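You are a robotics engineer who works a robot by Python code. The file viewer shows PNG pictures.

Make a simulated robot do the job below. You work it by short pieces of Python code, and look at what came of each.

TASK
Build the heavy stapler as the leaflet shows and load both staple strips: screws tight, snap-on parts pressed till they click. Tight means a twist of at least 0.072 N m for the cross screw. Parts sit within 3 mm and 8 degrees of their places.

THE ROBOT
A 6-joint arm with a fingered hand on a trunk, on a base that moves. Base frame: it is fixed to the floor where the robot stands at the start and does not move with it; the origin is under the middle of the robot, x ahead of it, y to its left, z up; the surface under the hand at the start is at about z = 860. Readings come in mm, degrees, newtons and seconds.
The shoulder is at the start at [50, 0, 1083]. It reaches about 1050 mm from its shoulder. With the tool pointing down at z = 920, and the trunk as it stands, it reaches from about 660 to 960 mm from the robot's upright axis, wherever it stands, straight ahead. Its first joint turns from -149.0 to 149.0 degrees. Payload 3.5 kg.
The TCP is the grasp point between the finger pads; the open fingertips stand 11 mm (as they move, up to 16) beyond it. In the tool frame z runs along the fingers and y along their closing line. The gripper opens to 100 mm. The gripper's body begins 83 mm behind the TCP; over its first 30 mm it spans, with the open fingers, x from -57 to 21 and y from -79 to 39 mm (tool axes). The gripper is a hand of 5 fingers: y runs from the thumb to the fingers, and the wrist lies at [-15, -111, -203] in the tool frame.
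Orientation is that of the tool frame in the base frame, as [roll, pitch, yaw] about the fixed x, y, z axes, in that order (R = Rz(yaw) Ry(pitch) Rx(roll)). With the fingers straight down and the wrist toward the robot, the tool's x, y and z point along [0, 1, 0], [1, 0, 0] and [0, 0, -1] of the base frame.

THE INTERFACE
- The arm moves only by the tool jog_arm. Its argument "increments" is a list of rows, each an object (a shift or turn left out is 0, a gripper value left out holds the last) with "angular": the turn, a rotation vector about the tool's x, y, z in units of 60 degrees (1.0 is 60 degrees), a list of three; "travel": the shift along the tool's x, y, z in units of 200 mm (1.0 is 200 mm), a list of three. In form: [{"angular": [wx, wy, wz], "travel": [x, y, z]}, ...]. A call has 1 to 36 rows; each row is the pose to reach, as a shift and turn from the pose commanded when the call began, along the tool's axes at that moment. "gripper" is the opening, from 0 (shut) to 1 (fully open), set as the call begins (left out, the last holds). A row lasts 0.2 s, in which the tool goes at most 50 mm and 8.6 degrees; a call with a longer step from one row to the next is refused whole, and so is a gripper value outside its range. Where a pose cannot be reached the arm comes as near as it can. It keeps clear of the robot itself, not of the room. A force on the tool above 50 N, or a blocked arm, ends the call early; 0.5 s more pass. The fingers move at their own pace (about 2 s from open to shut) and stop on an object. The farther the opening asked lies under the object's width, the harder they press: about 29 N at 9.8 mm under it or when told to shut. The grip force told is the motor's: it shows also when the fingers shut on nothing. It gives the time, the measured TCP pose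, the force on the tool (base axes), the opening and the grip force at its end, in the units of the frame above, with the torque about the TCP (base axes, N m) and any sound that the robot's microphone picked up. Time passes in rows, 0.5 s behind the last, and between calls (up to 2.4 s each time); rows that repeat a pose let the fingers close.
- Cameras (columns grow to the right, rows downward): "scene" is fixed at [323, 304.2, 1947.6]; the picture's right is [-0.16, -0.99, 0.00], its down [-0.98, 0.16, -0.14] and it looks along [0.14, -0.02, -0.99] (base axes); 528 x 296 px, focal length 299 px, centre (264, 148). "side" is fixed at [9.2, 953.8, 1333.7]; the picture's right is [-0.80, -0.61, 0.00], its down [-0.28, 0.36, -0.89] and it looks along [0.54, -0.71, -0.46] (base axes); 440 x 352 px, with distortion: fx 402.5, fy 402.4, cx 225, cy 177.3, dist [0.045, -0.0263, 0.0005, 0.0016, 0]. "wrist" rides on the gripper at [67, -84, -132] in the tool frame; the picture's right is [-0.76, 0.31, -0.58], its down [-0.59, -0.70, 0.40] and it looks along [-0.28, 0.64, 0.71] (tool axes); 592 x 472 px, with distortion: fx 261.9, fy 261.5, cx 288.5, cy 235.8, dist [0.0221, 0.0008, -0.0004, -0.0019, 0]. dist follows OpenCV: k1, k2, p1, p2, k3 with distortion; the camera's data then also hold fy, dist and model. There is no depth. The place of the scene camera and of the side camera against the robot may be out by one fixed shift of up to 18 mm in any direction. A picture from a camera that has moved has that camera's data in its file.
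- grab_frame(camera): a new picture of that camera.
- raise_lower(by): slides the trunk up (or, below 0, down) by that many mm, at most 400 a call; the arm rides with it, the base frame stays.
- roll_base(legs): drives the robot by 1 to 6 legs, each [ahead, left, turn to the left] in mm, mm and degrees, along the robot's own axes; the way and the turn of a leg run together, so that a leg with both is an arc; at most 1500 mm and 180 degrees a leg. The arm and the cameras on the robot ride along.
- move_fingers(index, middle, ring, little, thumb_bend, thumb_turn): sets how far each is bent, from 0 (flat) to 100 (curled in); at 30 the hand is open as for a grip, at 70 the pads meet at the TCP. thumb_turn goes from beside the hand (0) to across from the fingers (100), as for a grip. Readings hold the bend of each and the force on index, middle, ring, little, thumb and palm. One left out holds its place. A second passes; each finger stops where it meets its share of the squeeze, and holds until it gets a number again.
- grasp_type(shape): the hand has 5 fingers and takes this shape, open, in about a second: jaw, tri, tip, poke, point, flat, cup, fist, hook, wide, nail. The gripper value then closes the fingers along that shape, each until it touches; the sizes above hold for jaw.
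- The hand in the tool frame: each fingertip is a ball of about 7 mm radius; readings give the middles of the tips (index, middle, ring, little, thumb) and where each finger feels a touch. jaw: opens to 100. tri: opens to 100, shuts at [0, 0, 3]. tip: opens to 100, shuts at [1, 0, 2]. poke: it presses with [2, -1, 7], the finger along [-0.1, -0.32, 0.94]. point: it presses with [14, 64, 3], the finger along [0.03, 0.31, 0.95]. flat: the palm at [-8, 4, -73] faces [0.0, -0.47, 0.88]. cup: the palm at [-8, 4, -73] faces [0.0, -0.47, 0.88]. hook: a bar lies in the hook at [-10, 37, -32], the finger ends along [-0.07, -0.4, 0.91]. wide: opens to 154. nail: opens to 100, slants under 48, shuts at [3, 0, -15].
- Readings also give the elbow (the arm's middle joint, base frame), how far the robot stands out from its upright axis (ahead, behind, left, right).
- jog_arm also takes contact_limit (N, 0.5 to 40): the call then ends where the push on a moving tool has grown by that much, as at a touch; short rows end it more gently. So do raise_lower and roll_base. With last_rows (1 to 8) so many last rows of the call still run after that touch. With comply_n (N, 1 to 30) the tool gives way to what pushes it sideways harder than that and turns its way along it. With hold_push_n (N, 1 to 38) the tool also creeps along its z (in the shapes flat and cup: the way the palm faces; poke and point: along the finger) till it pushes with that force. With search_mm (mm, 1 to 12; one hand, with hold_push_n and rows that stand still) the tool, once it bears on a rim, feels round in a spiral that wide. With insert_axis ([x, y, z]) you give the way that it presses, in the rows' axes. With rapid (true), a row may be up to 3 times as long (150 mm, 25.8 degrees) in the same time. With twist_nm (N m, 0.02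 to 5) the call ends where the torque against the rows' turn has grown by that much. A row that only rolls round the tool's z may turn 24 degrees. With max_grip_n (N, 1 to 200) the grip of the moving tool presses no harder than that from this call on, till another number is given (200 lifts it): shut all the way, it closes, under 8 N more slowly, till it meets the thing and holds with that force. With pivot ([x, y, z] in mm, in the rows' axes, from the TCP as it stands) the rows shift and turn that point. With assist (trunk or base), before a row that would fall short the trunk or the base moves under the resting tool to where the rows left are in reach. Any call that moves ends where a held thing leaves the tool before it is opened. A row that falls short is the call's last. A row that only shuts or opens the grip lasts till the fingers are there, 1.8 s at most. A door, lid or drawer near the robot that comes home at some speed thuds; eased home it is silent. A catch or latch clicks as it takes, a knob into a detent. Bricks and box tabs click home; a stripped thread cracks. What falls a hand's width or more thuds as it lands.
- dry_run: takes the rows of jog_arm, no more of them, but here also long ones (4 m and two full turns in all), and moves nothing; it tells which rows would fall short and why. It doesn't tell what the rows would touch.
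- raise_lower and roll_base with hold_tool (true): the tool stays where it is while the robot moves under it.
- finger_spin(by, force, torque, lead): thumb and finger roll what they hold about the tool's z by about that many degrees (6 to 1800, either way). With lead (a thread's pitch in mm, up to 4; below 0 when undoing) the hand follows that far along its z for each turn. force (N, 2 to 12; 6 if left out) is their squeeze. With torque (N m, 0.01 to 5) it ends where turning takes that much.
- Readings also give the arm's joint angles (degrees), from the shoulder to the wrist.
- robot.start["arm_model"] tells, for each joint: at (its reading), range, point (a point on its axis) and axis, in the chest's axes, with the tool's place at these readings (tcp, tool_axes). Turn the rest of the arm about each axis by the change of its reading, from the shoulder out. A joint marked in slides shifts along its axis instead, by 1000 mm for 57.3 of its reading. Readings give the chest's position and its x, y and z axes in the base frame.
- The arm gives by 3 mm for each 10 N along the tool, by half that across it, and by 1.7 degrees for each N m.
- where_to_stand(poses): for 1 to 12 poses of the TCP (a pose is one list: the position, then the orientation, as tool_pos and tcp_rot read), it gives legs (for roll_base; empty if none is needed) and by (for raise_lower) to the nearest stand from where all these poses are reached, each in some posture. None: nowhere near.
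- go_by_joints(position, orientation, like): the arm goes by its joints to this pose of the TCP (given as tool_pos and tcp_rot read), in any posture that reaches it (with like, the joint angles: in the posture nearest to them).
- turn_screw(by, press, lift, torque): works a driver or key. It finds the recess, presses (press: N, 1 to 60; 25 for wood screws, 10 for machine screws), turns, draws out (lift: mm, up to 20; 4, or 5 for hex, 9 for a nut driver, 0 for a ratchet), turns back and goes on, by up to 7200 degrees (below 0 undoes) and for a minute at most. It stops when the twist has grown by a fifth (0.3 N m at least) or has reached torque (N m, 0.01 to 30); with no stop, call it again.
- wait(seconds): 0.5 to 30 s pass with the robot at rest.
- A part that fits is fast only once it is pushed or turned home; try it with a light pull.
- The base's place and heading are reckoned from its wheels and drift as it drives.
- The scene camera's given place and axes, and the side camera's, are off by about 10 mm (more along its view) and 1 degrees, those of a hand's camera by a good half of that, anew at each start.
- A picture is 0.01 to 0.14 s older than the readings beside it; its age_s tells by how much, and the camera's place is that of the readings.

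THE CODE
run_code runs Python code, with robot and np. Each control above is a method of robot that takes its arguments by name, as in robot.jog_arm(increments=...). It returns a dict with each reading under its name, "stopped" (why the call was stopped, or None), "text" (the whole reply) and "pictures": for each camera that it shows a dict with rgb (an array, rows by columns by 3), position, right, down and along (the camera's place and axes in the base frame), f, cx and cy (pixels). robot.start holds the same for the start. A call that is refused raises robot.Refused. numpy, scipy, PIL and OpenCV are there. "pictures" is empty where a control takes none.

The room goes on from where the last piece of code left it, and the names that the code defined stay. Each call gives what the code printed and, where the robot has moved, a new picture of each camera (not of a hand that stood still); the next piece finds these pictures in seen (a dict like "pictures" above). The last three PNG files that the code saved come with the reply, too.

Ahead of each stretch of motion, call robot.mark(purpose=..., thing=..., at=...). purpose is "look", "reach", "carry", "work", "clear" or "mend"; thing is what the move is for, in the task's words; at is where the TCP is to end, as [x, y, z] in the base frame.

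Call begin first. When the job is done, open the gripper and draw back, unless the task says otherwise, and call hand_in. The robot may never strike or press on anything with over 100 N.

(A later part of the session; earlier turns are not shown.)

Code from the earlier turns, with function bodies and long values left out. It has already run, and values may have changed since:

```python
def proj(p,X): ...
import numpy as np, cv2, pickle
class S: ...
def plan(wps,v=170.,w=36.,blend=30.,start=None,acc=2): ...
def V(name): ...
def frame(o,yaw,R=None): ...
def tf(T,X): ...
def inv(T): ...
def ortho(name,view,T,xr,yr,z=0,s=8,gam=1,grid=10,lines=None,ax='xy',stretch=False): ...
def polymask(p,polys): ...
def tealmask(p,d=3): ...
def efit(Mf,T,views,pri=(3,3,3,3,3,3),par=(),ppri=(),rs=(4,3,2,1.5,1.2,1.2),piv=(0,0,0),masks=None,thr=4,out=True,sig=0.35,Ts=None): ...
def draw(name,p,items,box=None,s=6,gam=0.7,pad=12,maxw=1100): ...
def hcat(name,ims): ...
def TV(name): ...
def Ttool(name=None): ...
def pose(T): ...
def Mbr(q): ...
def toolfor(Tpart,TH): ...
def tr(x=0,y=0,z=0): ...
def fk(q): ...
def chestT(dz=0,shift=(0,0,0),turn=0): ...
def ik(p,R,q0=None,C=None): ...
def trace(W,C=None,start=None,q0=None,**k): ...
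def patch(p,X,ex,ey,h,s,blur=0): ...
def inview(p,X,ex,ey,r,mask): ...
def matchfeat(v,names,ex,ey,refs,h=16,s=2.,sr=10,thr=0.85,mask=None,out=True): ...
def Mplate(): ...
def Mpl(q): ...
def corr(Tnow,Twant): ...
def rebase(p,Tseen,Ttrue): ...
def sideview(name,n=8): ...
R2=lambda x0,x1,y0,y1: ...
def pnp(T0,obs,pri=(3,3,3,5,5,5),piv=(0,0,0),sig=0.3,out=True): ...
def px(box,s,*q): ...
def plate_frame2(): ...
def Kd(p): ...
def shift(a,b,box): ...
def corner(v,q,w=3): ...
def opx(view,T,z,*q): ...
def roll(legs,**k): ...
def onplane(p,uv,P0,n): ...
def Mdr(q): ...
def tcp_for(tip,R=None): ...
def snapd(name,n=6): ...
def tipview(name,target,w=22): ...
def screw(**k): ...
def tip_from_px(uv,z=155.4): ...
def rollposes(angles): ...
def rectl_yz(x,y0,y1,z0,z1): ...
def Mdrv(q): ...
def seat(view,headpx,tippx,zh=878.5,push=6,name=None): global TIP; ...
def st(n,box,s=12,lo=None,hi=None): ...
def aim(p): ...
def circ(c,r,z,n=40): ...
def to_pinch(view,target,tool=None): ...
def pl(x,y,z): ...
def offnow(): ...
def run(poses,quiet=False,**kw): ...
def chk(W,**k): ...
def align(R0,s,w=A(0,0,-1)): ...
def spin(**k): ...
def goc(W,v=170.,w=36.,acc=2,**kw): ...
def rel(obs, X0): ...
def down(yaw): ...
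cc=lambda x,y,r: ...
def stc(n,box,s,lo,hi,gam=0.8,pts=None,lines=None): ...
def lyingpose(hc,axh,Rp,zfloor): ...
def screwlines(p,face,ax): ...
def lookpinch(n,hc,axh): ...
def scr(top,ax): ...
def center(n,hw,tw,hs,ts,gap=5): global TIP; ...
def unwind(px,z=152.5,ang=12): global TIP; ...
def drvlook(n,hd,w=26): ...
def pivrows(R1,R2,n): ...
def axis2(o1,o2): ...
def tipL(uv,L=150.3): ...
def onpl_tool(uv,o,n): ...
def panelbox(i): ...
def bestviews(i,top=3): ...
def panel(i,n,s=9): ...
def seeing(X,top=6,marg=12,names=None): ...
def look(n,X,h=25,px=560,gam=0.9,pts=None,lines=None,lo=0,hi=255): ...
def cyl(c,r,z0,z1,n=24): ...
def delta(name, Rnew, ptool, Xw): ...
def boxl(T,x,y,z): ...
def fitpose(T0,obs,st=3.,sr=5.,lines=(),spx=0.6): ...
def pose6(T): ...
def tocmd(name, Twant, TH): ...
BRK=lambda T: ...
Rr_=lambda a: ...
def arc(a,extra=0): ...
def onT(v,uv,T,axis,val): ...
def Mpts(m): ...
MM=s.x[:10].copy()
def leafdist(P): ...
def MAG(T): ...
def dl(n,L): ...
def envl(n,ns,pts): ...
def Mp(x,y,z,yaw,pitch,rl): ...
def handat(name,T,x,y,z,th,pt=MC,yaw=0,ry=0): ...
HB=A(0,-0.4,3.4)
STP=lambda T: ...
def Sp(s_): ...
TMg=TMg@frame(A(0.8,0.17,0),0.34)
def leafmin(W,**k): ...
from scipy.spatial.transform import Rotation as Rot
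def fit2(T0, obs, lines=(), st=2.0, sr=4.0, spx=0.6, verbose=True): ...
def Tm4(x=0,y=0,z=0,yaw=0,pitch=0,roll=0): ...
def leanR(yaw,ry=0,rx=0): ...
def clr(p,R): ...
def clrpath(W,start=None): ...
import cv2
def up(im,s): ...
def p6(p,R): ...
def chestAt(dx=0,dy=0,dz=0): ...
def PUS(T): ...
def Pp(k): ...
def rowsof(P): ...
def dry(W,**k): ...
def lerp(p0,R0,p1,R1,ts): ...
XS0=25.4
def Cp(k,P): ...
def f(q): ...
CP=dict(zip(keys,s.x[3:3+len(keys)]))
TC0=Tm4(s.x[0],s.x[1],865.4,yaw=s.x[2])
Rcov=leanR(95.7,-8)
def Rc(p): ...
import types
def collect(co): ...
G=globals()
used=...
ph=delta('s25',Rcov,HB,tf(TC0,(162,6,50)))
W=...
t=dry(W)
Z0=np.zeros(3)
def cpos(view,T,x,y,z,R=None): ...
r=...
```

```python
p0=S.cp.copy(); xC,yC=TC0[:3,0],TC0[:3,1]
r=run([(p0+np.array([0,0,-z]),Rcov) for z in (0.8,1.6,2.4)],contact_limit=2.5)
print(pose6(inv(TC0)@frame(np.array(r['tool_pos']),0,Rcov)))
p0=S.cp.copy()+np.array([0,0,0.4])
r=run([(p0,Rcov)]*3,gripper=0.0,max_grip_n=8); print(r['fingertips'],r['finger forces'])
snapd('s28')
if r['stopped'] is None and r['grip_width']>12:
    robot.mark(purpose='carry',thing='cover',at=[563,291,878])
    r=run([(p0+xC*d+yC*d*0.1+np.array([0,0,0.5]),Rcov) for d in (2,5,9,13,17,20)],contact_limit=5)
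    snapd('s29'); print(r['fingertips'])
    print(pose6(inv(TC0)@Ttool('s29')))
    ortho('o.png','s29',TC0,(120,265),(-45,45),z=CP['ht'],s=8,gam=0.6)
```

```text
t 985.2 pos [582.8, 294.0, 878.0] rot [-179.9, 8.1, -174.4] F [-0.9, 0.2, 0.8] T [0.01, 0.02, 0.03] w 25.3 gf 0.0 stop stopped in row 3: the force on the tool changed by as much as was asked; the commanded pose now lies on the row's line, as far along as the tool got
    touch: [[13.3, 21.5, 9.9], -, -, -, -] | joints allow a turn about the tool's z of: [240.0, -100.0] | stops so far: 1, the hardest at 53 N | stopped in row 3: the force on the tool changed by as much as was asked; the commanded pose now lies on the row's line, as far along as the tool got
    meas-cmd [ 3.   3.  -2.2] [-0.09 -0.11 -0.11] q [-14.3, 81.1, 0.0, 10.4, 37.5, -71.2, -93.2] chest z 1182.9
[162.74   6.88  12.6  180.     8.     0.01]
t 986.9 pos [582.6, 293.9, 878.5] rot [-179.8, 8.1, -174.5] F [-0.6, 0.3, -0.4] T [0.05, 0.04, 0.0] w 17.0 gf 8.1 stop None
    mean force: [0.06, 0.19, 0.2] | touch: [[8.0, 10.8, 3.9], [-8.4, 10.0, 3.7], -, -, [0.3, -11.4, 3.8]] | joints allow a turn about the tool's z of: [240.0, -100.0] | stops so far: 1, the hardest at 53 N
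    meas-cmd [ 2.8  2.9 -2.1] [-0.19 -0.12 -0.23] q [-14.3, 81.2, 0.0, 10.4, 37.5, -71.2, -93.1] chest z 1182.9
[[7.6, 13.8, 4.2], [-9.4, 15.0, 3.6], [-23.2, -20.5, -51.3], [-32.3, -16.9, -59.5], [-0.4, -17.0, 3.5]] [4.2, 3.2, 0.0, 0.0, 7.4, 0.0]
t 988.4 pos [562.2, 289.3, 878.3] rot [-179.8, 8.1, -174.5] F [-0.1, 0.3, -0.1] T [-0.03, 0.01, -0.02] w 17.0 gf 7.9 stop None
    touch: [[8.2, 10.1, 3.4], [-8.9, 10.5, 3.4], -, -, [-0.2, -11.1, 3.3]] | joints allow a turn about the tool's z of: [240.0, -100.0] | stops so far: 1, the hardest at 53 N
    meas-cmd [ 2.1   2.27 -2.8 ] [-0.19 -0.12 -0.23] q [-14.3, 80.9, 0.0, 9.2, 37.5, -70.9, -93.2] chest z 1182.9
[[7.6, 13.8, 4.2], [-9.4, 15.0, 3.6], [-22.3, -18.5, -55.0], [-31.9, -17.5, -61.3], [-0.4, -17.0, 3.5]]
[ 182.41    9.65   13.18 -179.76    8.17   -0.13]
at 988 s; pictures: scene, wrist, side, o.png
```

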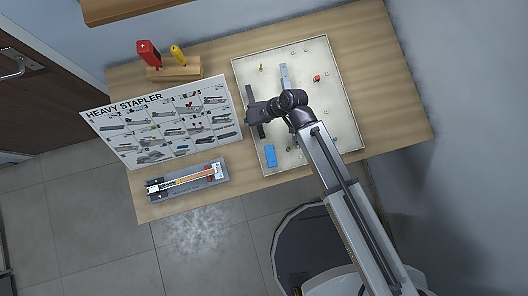

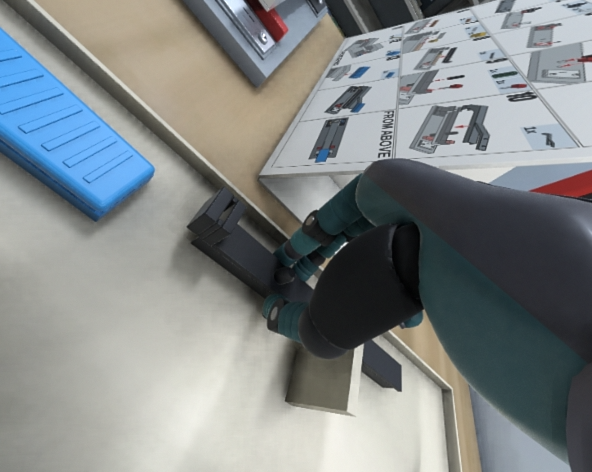

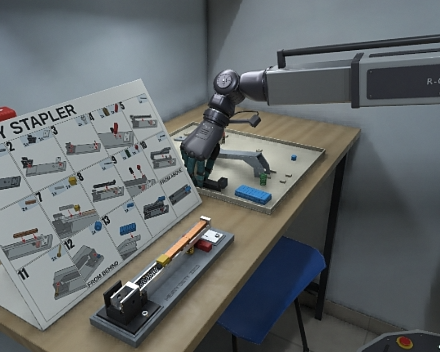

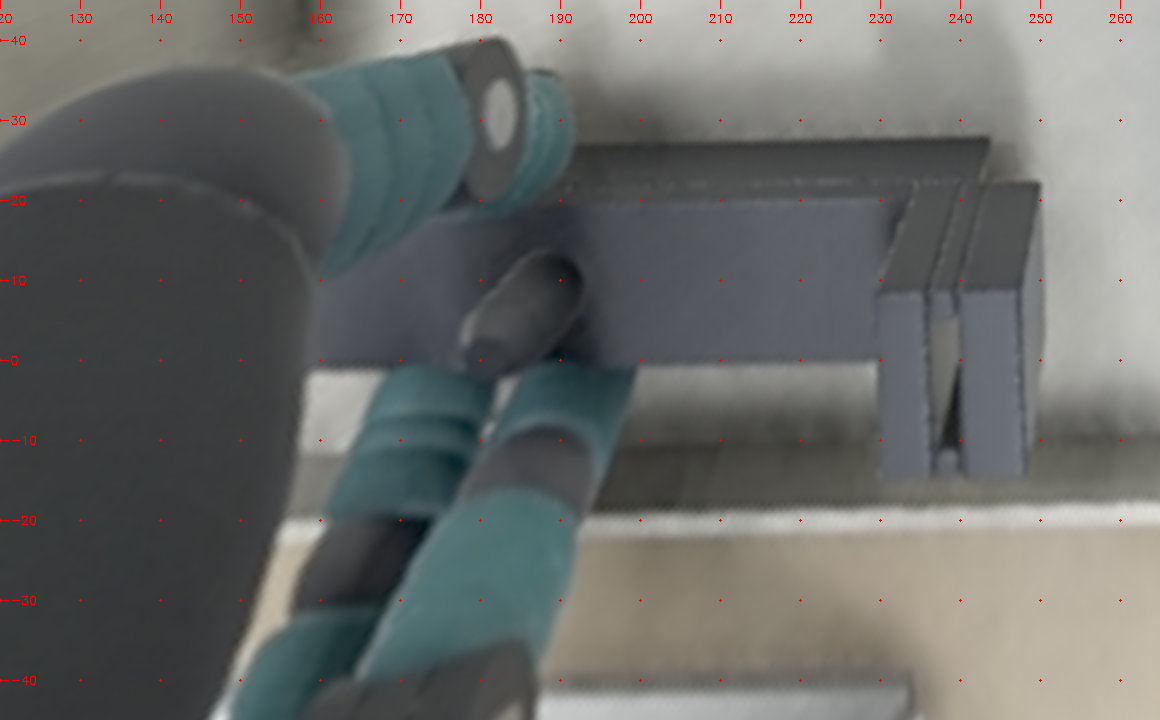

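```python
p0=S.cp.copy()
robot.mark(purpose='reach',thing='cover',at=[582,291,878])
r=run([(p0,Rcov)],gripper=0.26)
if r['stopped'] is None:
    r=run([(p0-xC*d-yC*d*0.012+np.array([0,0,z]),Rcov) for d,z in ((3,0.3),(8,0.5),(13,0.5),(17,0.2),(19.5,-0.2))],contact_limit=4)
if r['stopped'] is None:
    p0=S.cp.copy()
    r=run([(p0,Rcov)]*3,gripper=0.0,max_grip_n=12); print(r['fingertips'],r['finger forces'])
    snapd('s30')
    print(pose6(inv(TC0)@Ttool('s30')))
    ortho('o.png','s30',TC0,(120,265),(-45,45),z=CP['ht'],s=8,gam=0.6)
```

```text
t 989.9 pos [562.4, 289.3, 878.5] rot [-179.8, 8.1, -174.5] F [0.4, 0.4, -0.1] T [-0.02, -0.02, -0.04] w 25.6 gf 0.1 stop None
    mean force: [0.1, 0.04, -0.34] | joints allow a turn about the tool's z of: [240.0, -100.0] | stops so far: 1, the hardest at 53 N
    meas-cmd [ 2.3   2.27 -2.6 ] [-0.19 -0.12 -0.23] q [-14.3, 80.9, 0.0, 9.3, 37.5, -71.0, -93.2] chest z 1182.9
t 991.3 pos [582.6, 292.5, 877.4] rot [-179.8, 8.1, -174.5] F [0.2, -0.1, -0.2] T [0.02, -0.01, 0.03] w 25.0 gf 0.0 stop None
    joints allow a turn about the tool's z of: [240.0, -100.0] | stops so far: 1, the hardest at 53 N
    meas-cmd [ 3.12  3.31 -3.5 ] [-0.19 -0.12 -0.23] q [-14.1, 81.2, 0.0, 10.4, 37.5, -71.3, -93.2] chest z 1182.9
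t 993.0 pos [582.5, 292.5, 877.4] rot [-179.8, 8.1, -174.5] F [0.8, 0.6, -0.6] T [0.01, 0.01, 0.01] w 19.1 gf 12.3 stop None
    mean force: [0.12, -0.18, -0.06] | touch: [[7.8, 10.7, 2.9], [-9.0, 10.8, 2.7], -, -, [-0.5, -10.1, 1.6]] | joints allow a turn about the tool's z of: [240.0, -100.0] | stops so far: 1, the hardest at 53 N
    meas-cmd [ 3.02  3.31 -3.5 ] [-0.19 -0.12 -0.23] q [-14.1, 81.2, 0.0, 10.3, 37.5, -71.3, -93.2] chest z 1182.9
[[8.0, 15.2, 3.7], [-8.8, 16.1, 2.9], [-24.4, -19.0, -50.1], [-31.0, -17.4, -60.2], [0.5, -16.1, 2.1]] [4.7, 5.3, 0.0, 0.0, 9.9, 0.0]
[ 162.21    8.65   12.13 -179.8     8.09   -0.16]
at 993 s; pictures: scene, wrist, side, o.png
```

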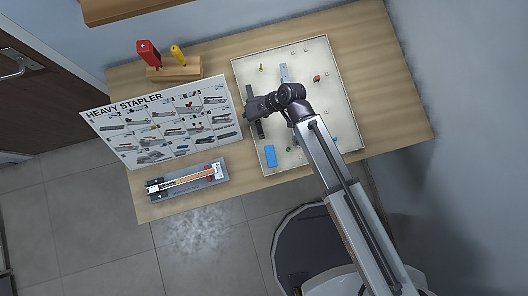

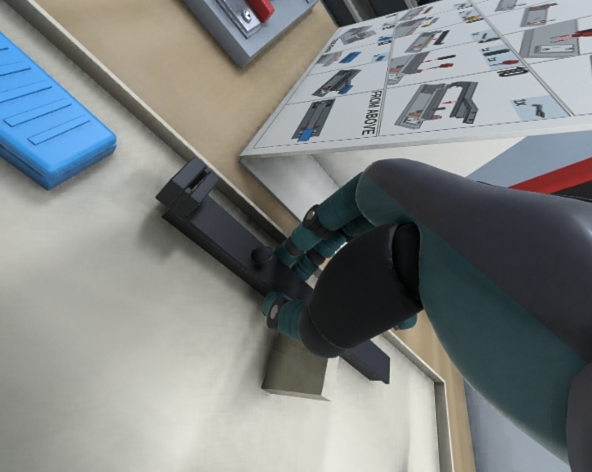

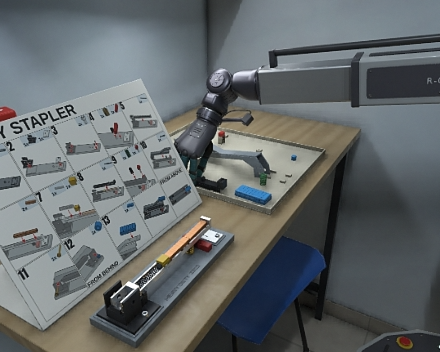

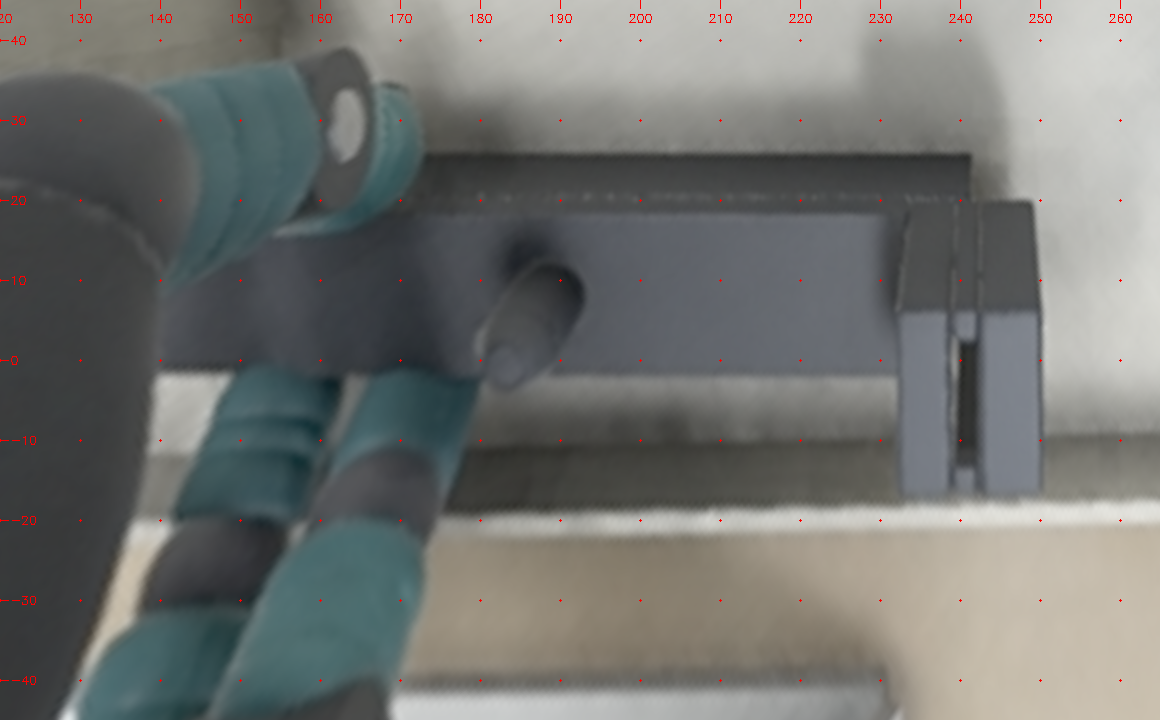

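```python
def COV(T):
    P=CP; w=P['W']/2
    return boxl(T,(P['xr'],P['x0']),(-w,w),(P['ht']-2.6,P['ht']))+boxl(T,(XS0,P['xs1']),(-w,w),(0,P['ht']-2.6))+boxl(T,(P['x0'],P['x1']),(-w,w),(P['hb0'],P['hb']))
TC1=TC0@Tm4(190,8.3,0,yaw=-0.3)@Tm4(-170.7,0,0)
THC=inv(Ttool('s30'))@TC1; print(THC.round(2))
TMf=TMg@Tm4(-2.0,0,0,yaw=0.45)   # as seen in s25
Tw=TMf@Tm4(0.3,0,10.5+22)
p,R=tocmd('s30',Tw,THC); print(p,Rot.from_matrix(R).as_euler('xyz',degrees=True))
c=S.cp.copy()
W=[(c+np.array([0,0,50]),Rcov),(np.array([500,272,955.]),leanR(100,-8)),(np.array([420,300,962.]),leanR(130,-8)),(np.array([380,400,962.]),leanR(168,-8)),(np.array([385,490,958.]),leanR(186,-8)),(p,R)]
print(dry(W),clrpath(W)); Q=trace(W)
P=plan(W,v=190,w=40); print(len(P))
print([int(leafdist(np.array([tf(frame(q[0],0,q[1])@THC,(19,s_,0)) for s_ in (-10,10)])).min()) for q in P])
hcat('a.png',[look('s30',tf(TC1,(200,0,10)),h=45,px=700,gam=0.6,lines=COV(TC1)),look('s30',tf(TC1,(30,0,10)),h=30,px=700,gam=0.6,lines=COV(TC1))])
```

```text
[[   0.99    0.     -0.14 -139.78]
 [   0.     -1.     -0.     -0.03]
 [  -0.14    0.     -0.99   32.12]
 [   0.      0.      0.      1.  ]]
[393.58 542.12 945.81] [179.69   8.54 -81.22]
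every row is in reach
fingertips at the last pose, as now bent (base frame): [[383.0, 534.0, 939.0], [379.0, 552.0, 941.0], [413.0, 564.0, 996.0], [411.0, 569.0, 1007.0], [412.0, 548.0, 941.0]] {'dmin': np.int64(570), 'dmax': np.int64(768), 'wrist': np.int64(120), 'cam': np.int64(98), 'hand': np.int64(15), 'icam': 19, 'n': 20}
n 20 min [ -43.    82.1    0.     5.1   28.6 -113.7 -143.1] max [-13.9  88.4   0.   16.5  37.8 -72.3 -91.4] end [ -43.    87.4    0.    16.5   28.7 -113.4 -143.1] bad []
18
[166, 151, 124, 93, 61, 28, 0, 15, 33, 47, 62, 78, 93, 104, 109, 108, 103, 100]
at 993 s; pictures: scene, wrist, side, a.png
```

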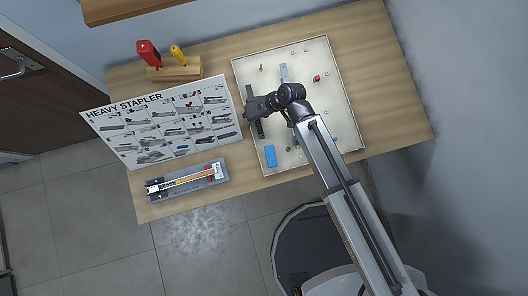

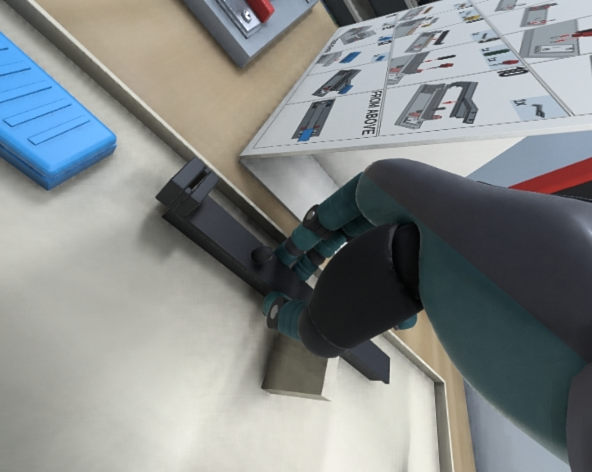

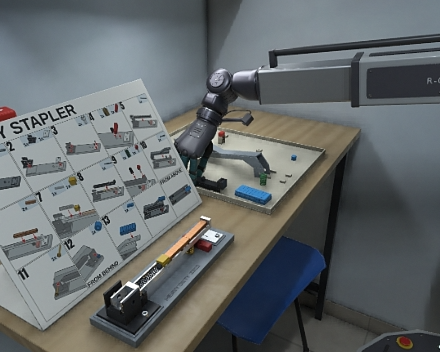

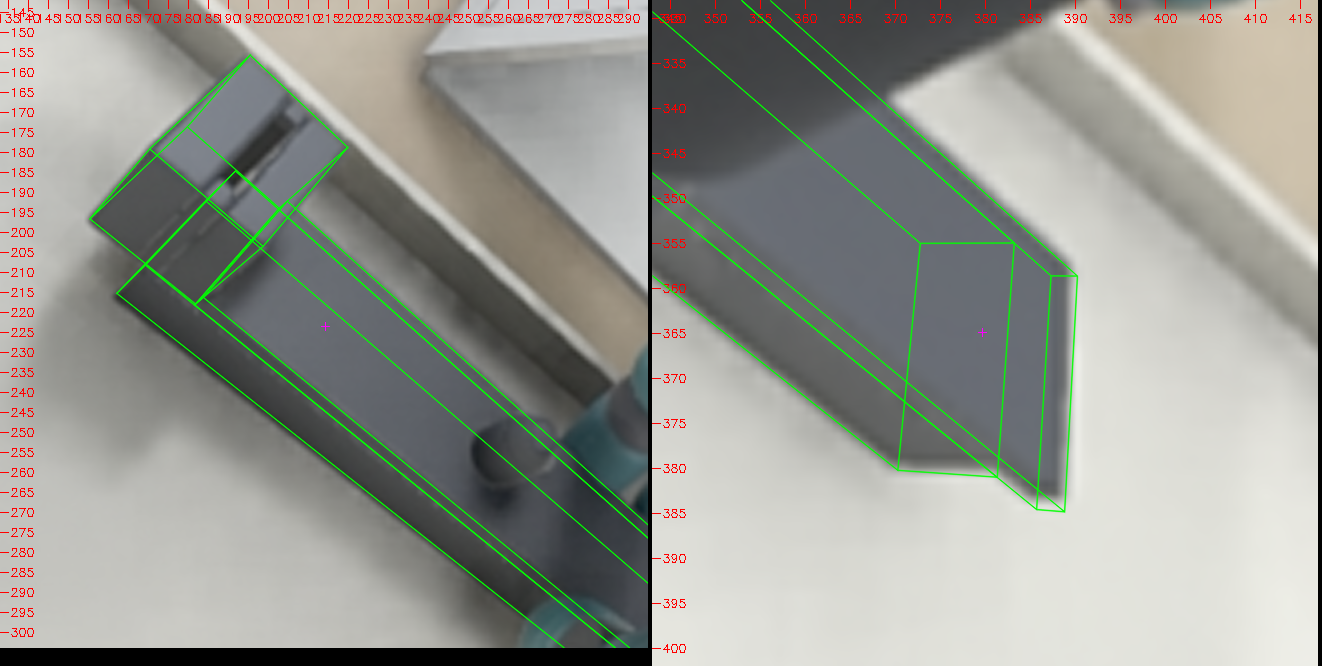

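```python
W=[(c+np.array([0,0,50]),Rcov),(np.array([500,262,952.]),leanR(97,-8)),(np.array([412,258,960.]),leanR(114,-8)),(np.array([372,340,962.]),leanR(150,-8)),(np.array([372,450,960.]),leanR(180,-8)),(p+np.array([-3,-15,8]),R),(p,R)]
t=dry(W); print(t,clrpath(W)); Q=trace(W)
P=plan(W,v=190,w=40); print(len(P))
dd=[int(leafdist(np.array([tf(frame(q[0],0,q[1])@THC,(x_,s_,0)) for s_ in (-10,10) for x_ in (19,50,80,110,230)])).min()) for q in P]; print(dd)
if t.startswith('every') and min(dd)>25:
    robot.mark(purpose='carry',thing='cover',at=[396,545,921])
    r=run([(c+np.array([0,0,z]),Rcov) for z in (4,14,30,44,50)])
    snapd('s31',3); print(r['fingertips'])
    T2=Ttool('s31')@THC
    hcat('a.png',[look('s31',tf(T2,(200,0,10)),h=45,px=700,gam=0.6,lines=COV(T2)),look('s31',tf(T2,(30,0,10)),h=30,px=700,gam=0.6,lines=COV(T2))])
```

```text
every row is in reach
fingertips at the last pose, as now bent (base frame): [[383.0, 534.0, 939.0], [379.0, 552.0, 941.0], [413.0, 564.0, 996.0], [411.0, 569.0, 1007.0], [412.0, 548.0, 941.0]] {'dmin': np.int64(524), 'dmax': np.int64(768), 'wrist': np.int64(120), 'cam': np.int64(98), 'hand': np.int64(15), 'icam': 20, 'n': 21}
n 21 min [ -43.    82.1    0.     2.5   28.7 -113.6 -143.1] max [-13.4  88.3   0.   16.5  37.8 -72.3 -91. ] end [ -43.    87.4    0.    16.5   28.7 -113.4 -143.1] bad []
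19
[55, 65, 67, 64, 64, 46, 32, 38, 47, 60, 75, 87, 96, 105, 114, 116, 110, 102, 97]
t 994.4 pos [582.2, 290.6, 928.4] rot [-179.8, 8.1, -174.5] F [0.8, -0.4, -0.5] T [0.01, -0.03, 0.0] w 19.0 gf 12.1 stop None
    touch: [[9.2, 10.6, 2.8], [-8.5, 10.4, 3.6], -, -, [-0.2, -9.5, 1.9]] | joints allow a turn about the tool's z of: [230.0, -90.0] | stops so far: 1, the hardest at 53 N
    meas-cmd [ 2.72  1.41 -2.5 ] [-0.19 -0.12 -0.23] q [-14.1, 85.5, 0.0, 10.0, 36.7, -74.8, -90.5] chest z 1182.9
[[8.0, 15.2, 3.7], [-9.2, 15.7, 3.9], [-22.6, -19.0, -55.8], [-31.8, -16.1, -63.8], [0.5, -16.1, 2.1]]
at 994 s; pictures: scene, wrist, side, a.png
```

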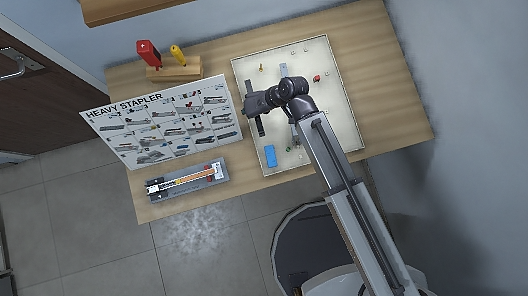

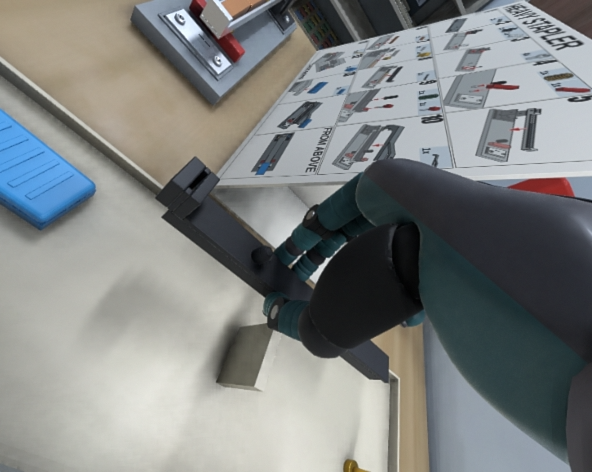

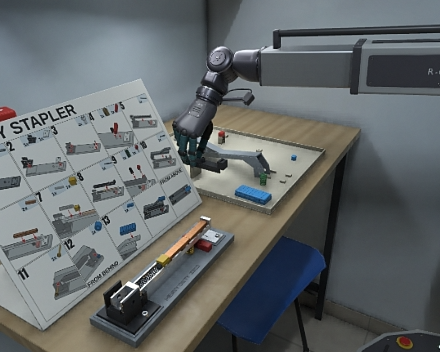

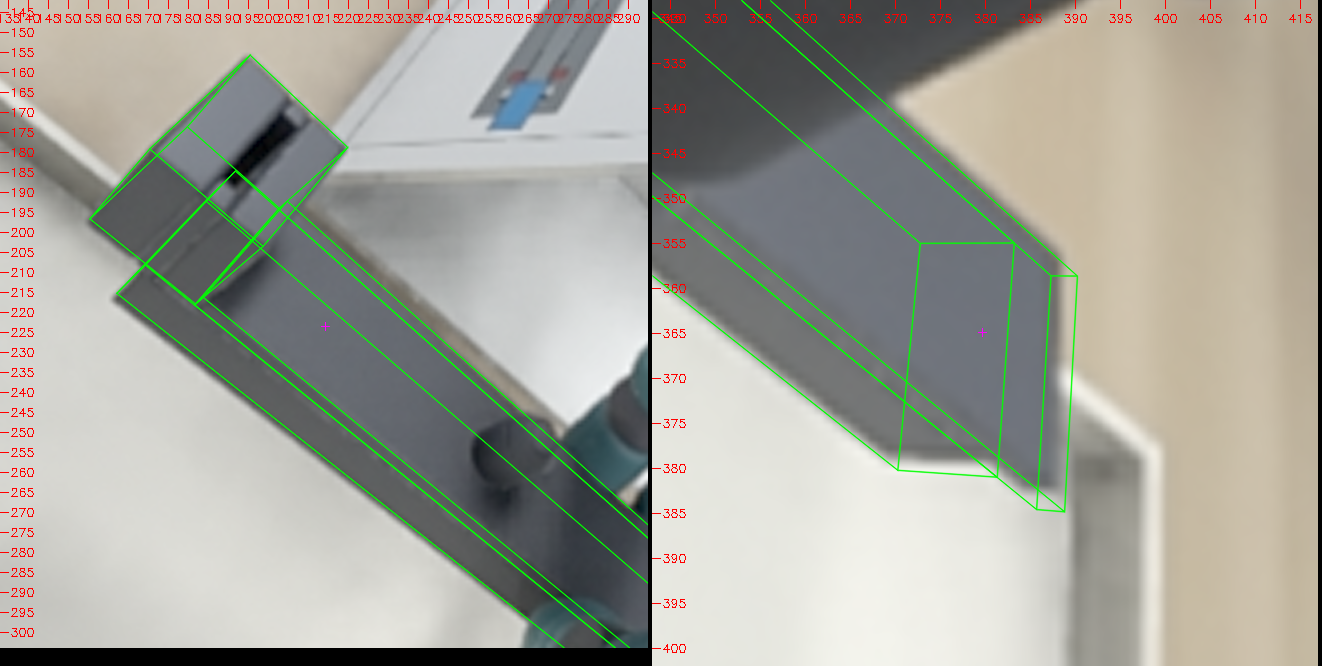

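```python
r=goc(W[1:],v=190,w=40)
snapd('s32',3); print(r['fingertips'])
T2=Ttool('s32')@THC; print(pose6(inv(TMg)@T2))
hcat('a.png',[look('s32',tf(T2,(205,0,-5)),h=45,px=750,gam=0.6,lines=COV(T2)+MAG(TMg)),look('s32',tf(T2,(20,0,-5)),h=40,px=750,gam=0.6,lines=COV(T2)+MAG(TMg))])
hcat('b.png',[look('s32',tf(T2,(205,0,-5)),h=45,px=750,gam=0.6),look('s32',tf(T2,(20,0,-5)),h=40,px=750,gam=0.6)])
```

```text
t 998.4 pos [396.0, 544.9, 943.5] rot [179.8, 8.8, -81.5] F [0.5, 0.7, -0.5] T [-0.05, 0.02, -0.01] w 17.8 gf 12.2 stop None
    touch: [[8.9, 8.3, 3.3], [-9.1, 9.9, 2.5], -, -, [0.8, -10.4, 2.7]] | joints allow a turn about the tool's z of: [290.0, 0.0] | stops so far: 1, the hardest at 53 N
    meas-cmd [ 2.42  2.78 -2.31] [ 0.27 -0.07 -0.3 ] q [-42.8, 87.2, 0.0, 16.7, 28.8, -113.1, -143.2] chest z 1182.6
[[8.1, 13.8, 3.7], [-8.6, 15.6, 3.3], [-22.6, -19.0, -55.8], [-31.8, -16.1, -63.8], [0.1, -16.7, 2.5]]
[-1.5   0.04 34.8   0.03  0.45  0.36]
at 998 s; pictures: scene, wrist, side, a.png, b.png
```

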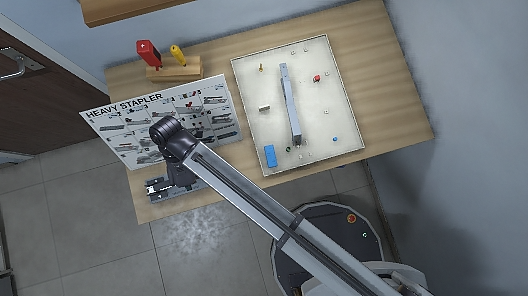

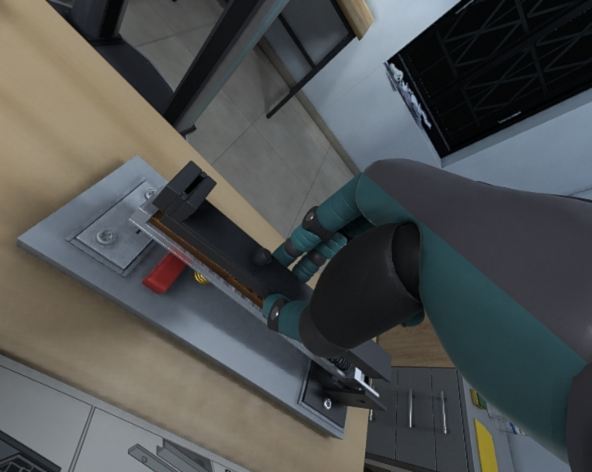

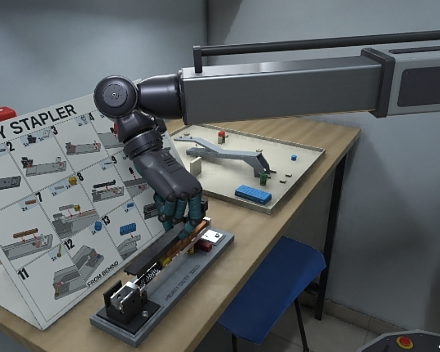

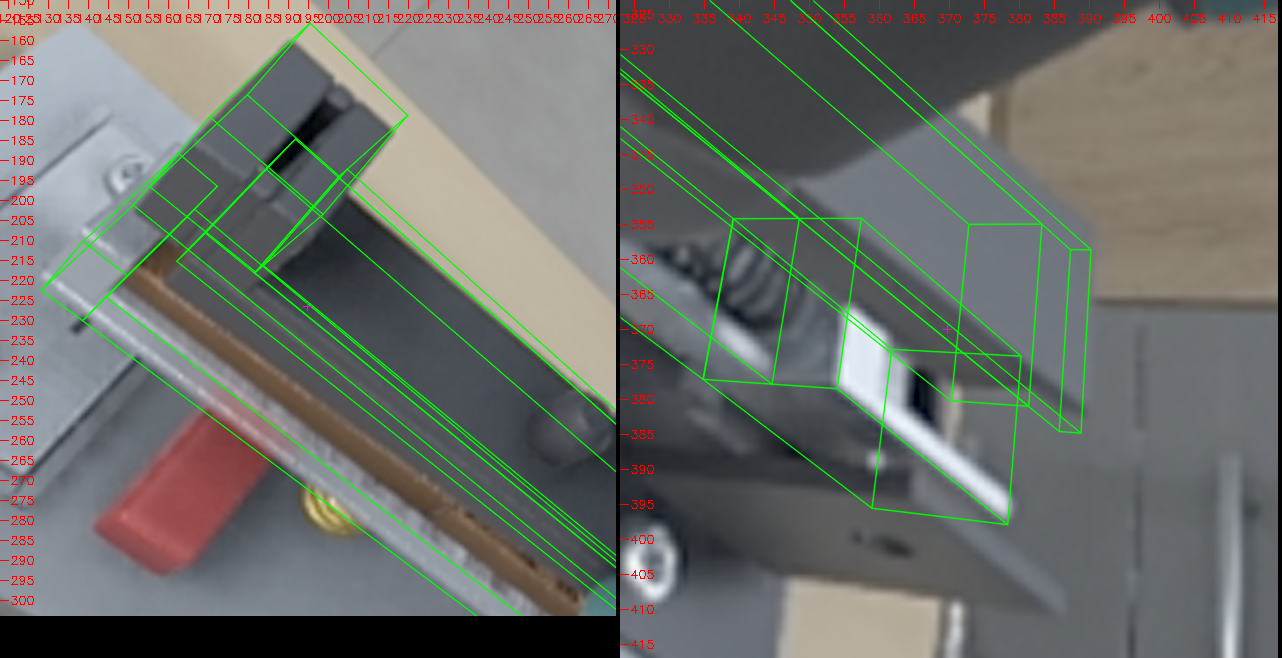

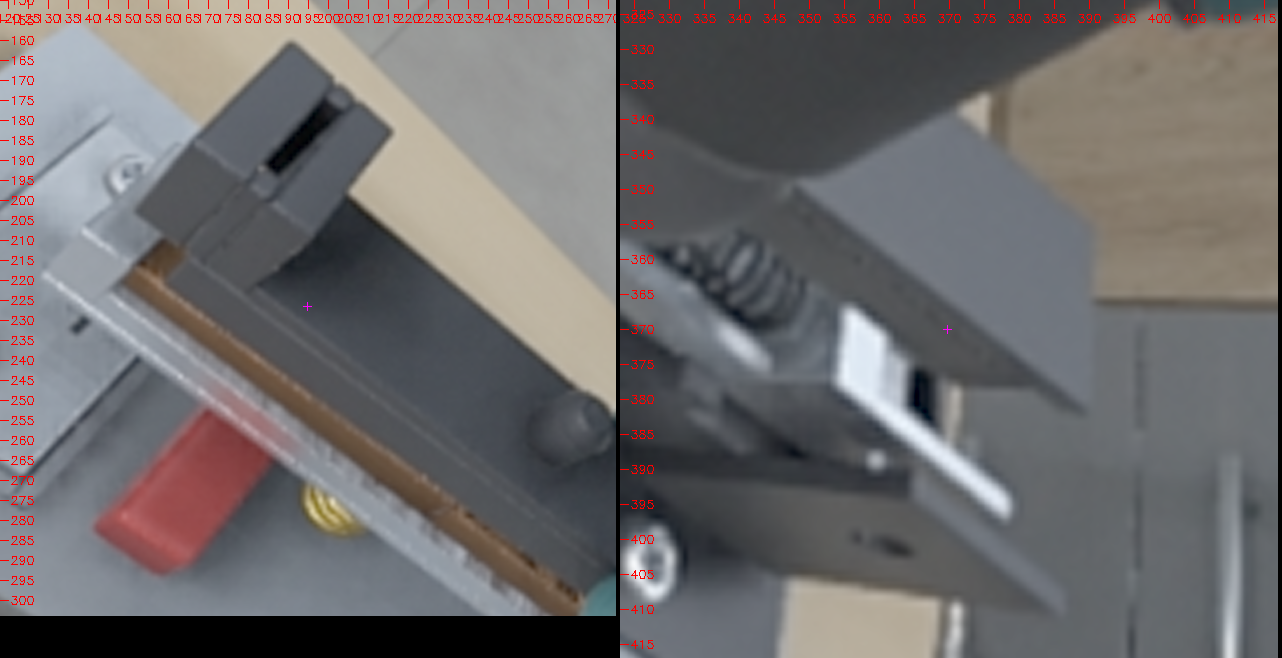

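```python
def crop2(n,u0,u1,v0,v1,s=12,gam=0.6,lo=None,hi=None,lines=None,step=5):
    v=S.views[n]; im=(v['f32'] if 'f32' in v else v['rgb']).astype(np.float32)
    M=np.array([[s,0,-u0*s],[0,s,-v0*s]],np.float32)
    o=cv2.warpAffine(im,M,(int((u1-u0)*s),int((v1-v0)*s)),flags=cv2.INTER_CUBIC)
    lo=np.percentile(o,0.5) if lo is None else lo; hi=np.percentile(o,99.5) if hi is None else hi
    o=(np.clip((o-lo)/(hi-lo),0,1)**gam*255).astype(np.uint8).copy()
    for u in range(int(np.ceil(u0/step))*step,int(u1),step):
        cv2.putText(o,str(u),(int((u-u0)*s)-12,14),cv2.FONT_HERSHEY_SIMPLEX,0.42,(255,0,0),1)
        for w in range(int(np.ceil(v0/step))*step,int(v1),step): cv2.circle(o,(int((u-u0)*s),int((w-v0)*s)),1,(255,0,0),-1)
    for w in range(int(np.ceil(v0/step))*step,int(v1),step): cv2.putText(o,str(w),(0,int((w-v0)*s)+4),cv2.FONT_HERSHEY_SIMPLEX,0.42,(255,0,0),1)
    for L_ in (lines or []):
        L_=np.array(L_); pts=np.concatenate([np.linspace(L_[i],L_[i+1],8) for i in range(len(L_)-1)])
        q=np.array([proj(V(n),x) for x in pts]); q=((q-[u0,v0])*s).astype(np.int32)
        cv2.polylines(o,[q],False,(0,255,0),1,cv2.LINE_AA)
    return o
hcat('a.png',[crop2('s32',120,222,155,240,s=12)])
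hcat('b.png',[crop2('s32',330,398,335,415,s=12)])
print(MM)
```

```text
[-13.46  16.42  24.85 223.25 230.02  10.22  19.94  10.56  11.77  19.48]
at 998 s; pictures: a.png, b.png
```

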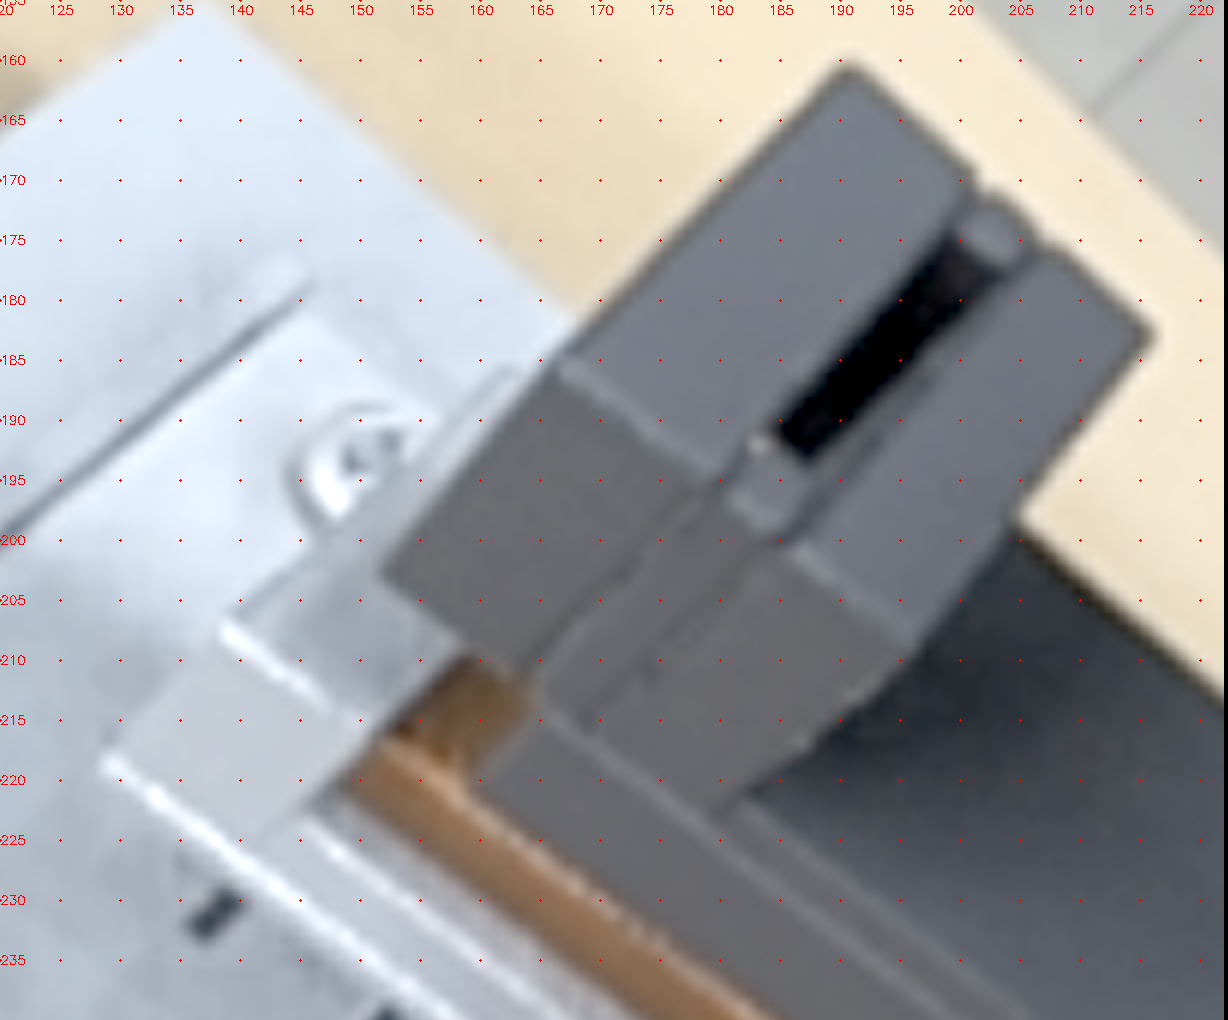

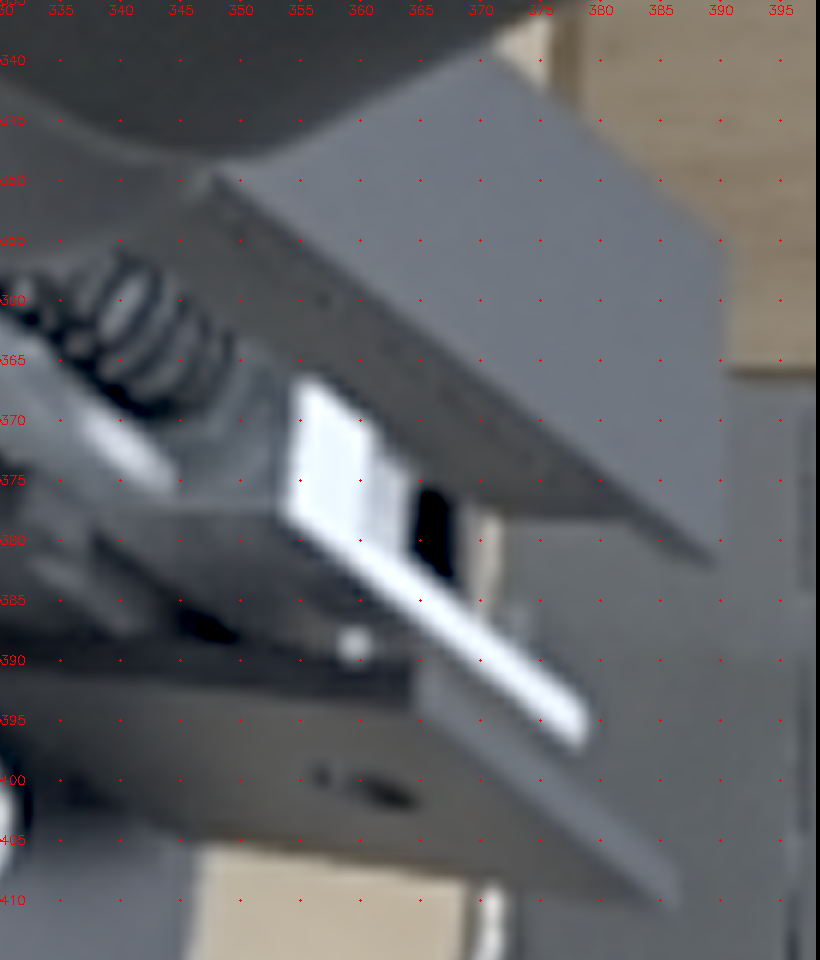

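```python
GC=Tm4(143,0,8.5)   # grip point in the cover's frame
def fitcov(view,lab,T0,lines=()):
    o=[(view,Cp(k,CP)-GC[:3,3],uv) for k,uv in lab.items()]
    return fit2(T0@GC,o,lines,st=(0.5,0.6,1.2),sr=(2,3,2))@inv(GC)
lab={'f-':(190.8,159.7),'b-':(216.6,183),'b+':(195.8,209),'f+':(166,185.3),'fb+':(151.3,202.8),'sf+':(158.5,220.7),'r-':(391.5,356),'r+':(390,382.3),'sr+':(370.7,378)}
Tc2=fitcov('s32',lab,T2)
GM=Tm4(120,0,10)
def Mp(x,y,z): return np.array([x,y,z],float)-GM[:3,3]
om=[('s32',Mp(230,10.25,19.5),(138.3,207.3)),('s32',Mp(223.25,10.25,19.5),(149.5,216)),('s32',Mp(230,-10.25,19.5),(162.5,185.3)),('s32',Mp(230,10.25,0),(128.3,218.5)),('s32',Mp(24.85,10.25,19.94),(353.7,378)),('s32',Mp(-13.46,10.25,19.94),(378.5,397.8))]
Tmv=fit2(TMg@GM,om,st=(3,3,1.5),sr=(0.7,0.5,1))@inv(GM)
print(pose6(inv(TMg)@Tmv)); print('cover in mag',pose6(inv(Tmv)@Tc2), tf(inv(Tmv)@Tc2,(222,0,0)), tf(inv(Tmv)@Tc2,(25.4,0,0)))
hcat('a.png',[crop2('s32',120,222,155,240,s=7,lines=COV(Tc2)+MAG(Tmv)),crop2('s32',330,398,335,420,s=7,lines=COV(Tc2)+MAG(Tmv))])
```

```text
dq [-0.37  1.09 -0.22 -0.09  0.31  1.52] sd [0.11 0.3  0.45 0.62 0.2  0.15] res [ 0.1  0.3 -0.3 -0.3 -0.4  0.  -0.1 -0.   0.2 -0.3  0.4 -0.1 -0.6 -0.  -0.1 -0.1  0.7 -0.1]
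dq [ 1.16 -0.59  0.64 -0.42  0.08 -0.36] sd [0.15 0.37 0.63 0.6  0.32 0.19] res [ 0.1 -0.3 -0.1 -0.4  0.2  0.  -0.1  0.8  0.1 -0.  -0.2  0. ]
[ 1.15  0.08  0.8  -0.42  0.07 -0.36]
cover in mag [-3.01 -3.02 34.54  0.36  0.67  2.24] [218.8    5.64  31.94] [22.37 -2.03 34.24]
at 998 s; pictures: a.png
```

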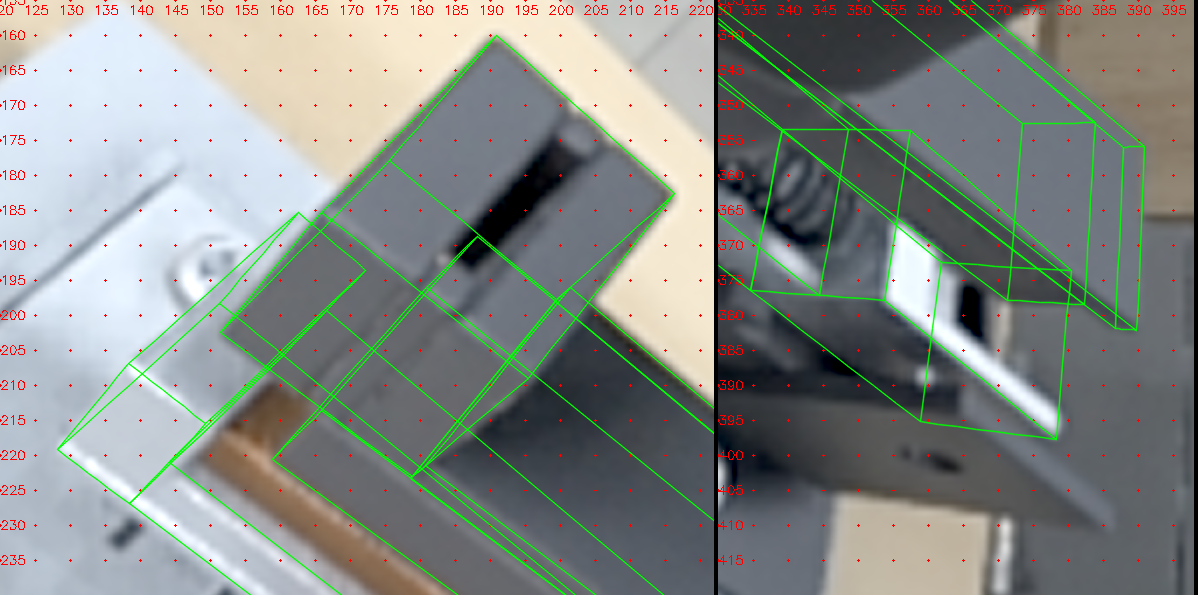

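```python
THC=inv(Ttool('s32'))@Tc2
p,R=tocmd('s32',Tmv@Tm4(0.3,0,21.8),THC); print(p-S.cp)
r=run(lerp(S.cp.copy(),S.cR.copy(),p+np.array([0,0,4]),R,(0.35,0.75,1.0))+[(p,R)])
snapd('s33',4); print(r['fingertips'])
T2=Ttool('s33')@THC; print(pose6(inv(Tmv)@T2))
hcat('a.png',[crop2('s33',125,222,155,240,s=12)])
hcat('b.png',[crop2('s33',340,408,335,415,s=12)])
```

```text
[ -2.21  -3.51 -11.03]
t 999.6 pos [394.2, 540.6, 930.8] rot [179.6, 7.7, -83.3] F [0.0, 0.5, -0.8] T [0.02, -0.02, 0.0] w 17.4 gf 11.9 stop None
    touch: [[9.4, 8.6, 3.7], [-9.0, 10.2, 3.3], -, -, [0.4, -11.0, 3.2]] | joints allow a turn about the tool's z of: [290.0, -10.0] | stops so far: 1, the hardest at 53 N
    meas-cmd [ 2.83  1.99 -3.98] [-0.1  -0.28  0.15] q [-42.7, 86.4, 0.0, 16.5, 28.8, -112.1, -141.5] chest z 1182.6
[[8.1, 13.8, 3.7], [-8.6, 15.6, 3.3], [-22.6, -19.0, -55.8], [-31.8, -16.1, -63.8], [0.1, -16.7, 2.5]]
[ 1.19 -0.42 19.38  0.1  -0.38  0.38]
at 1000 s; pictures: scene, wrist, side, a.png, b.png
```

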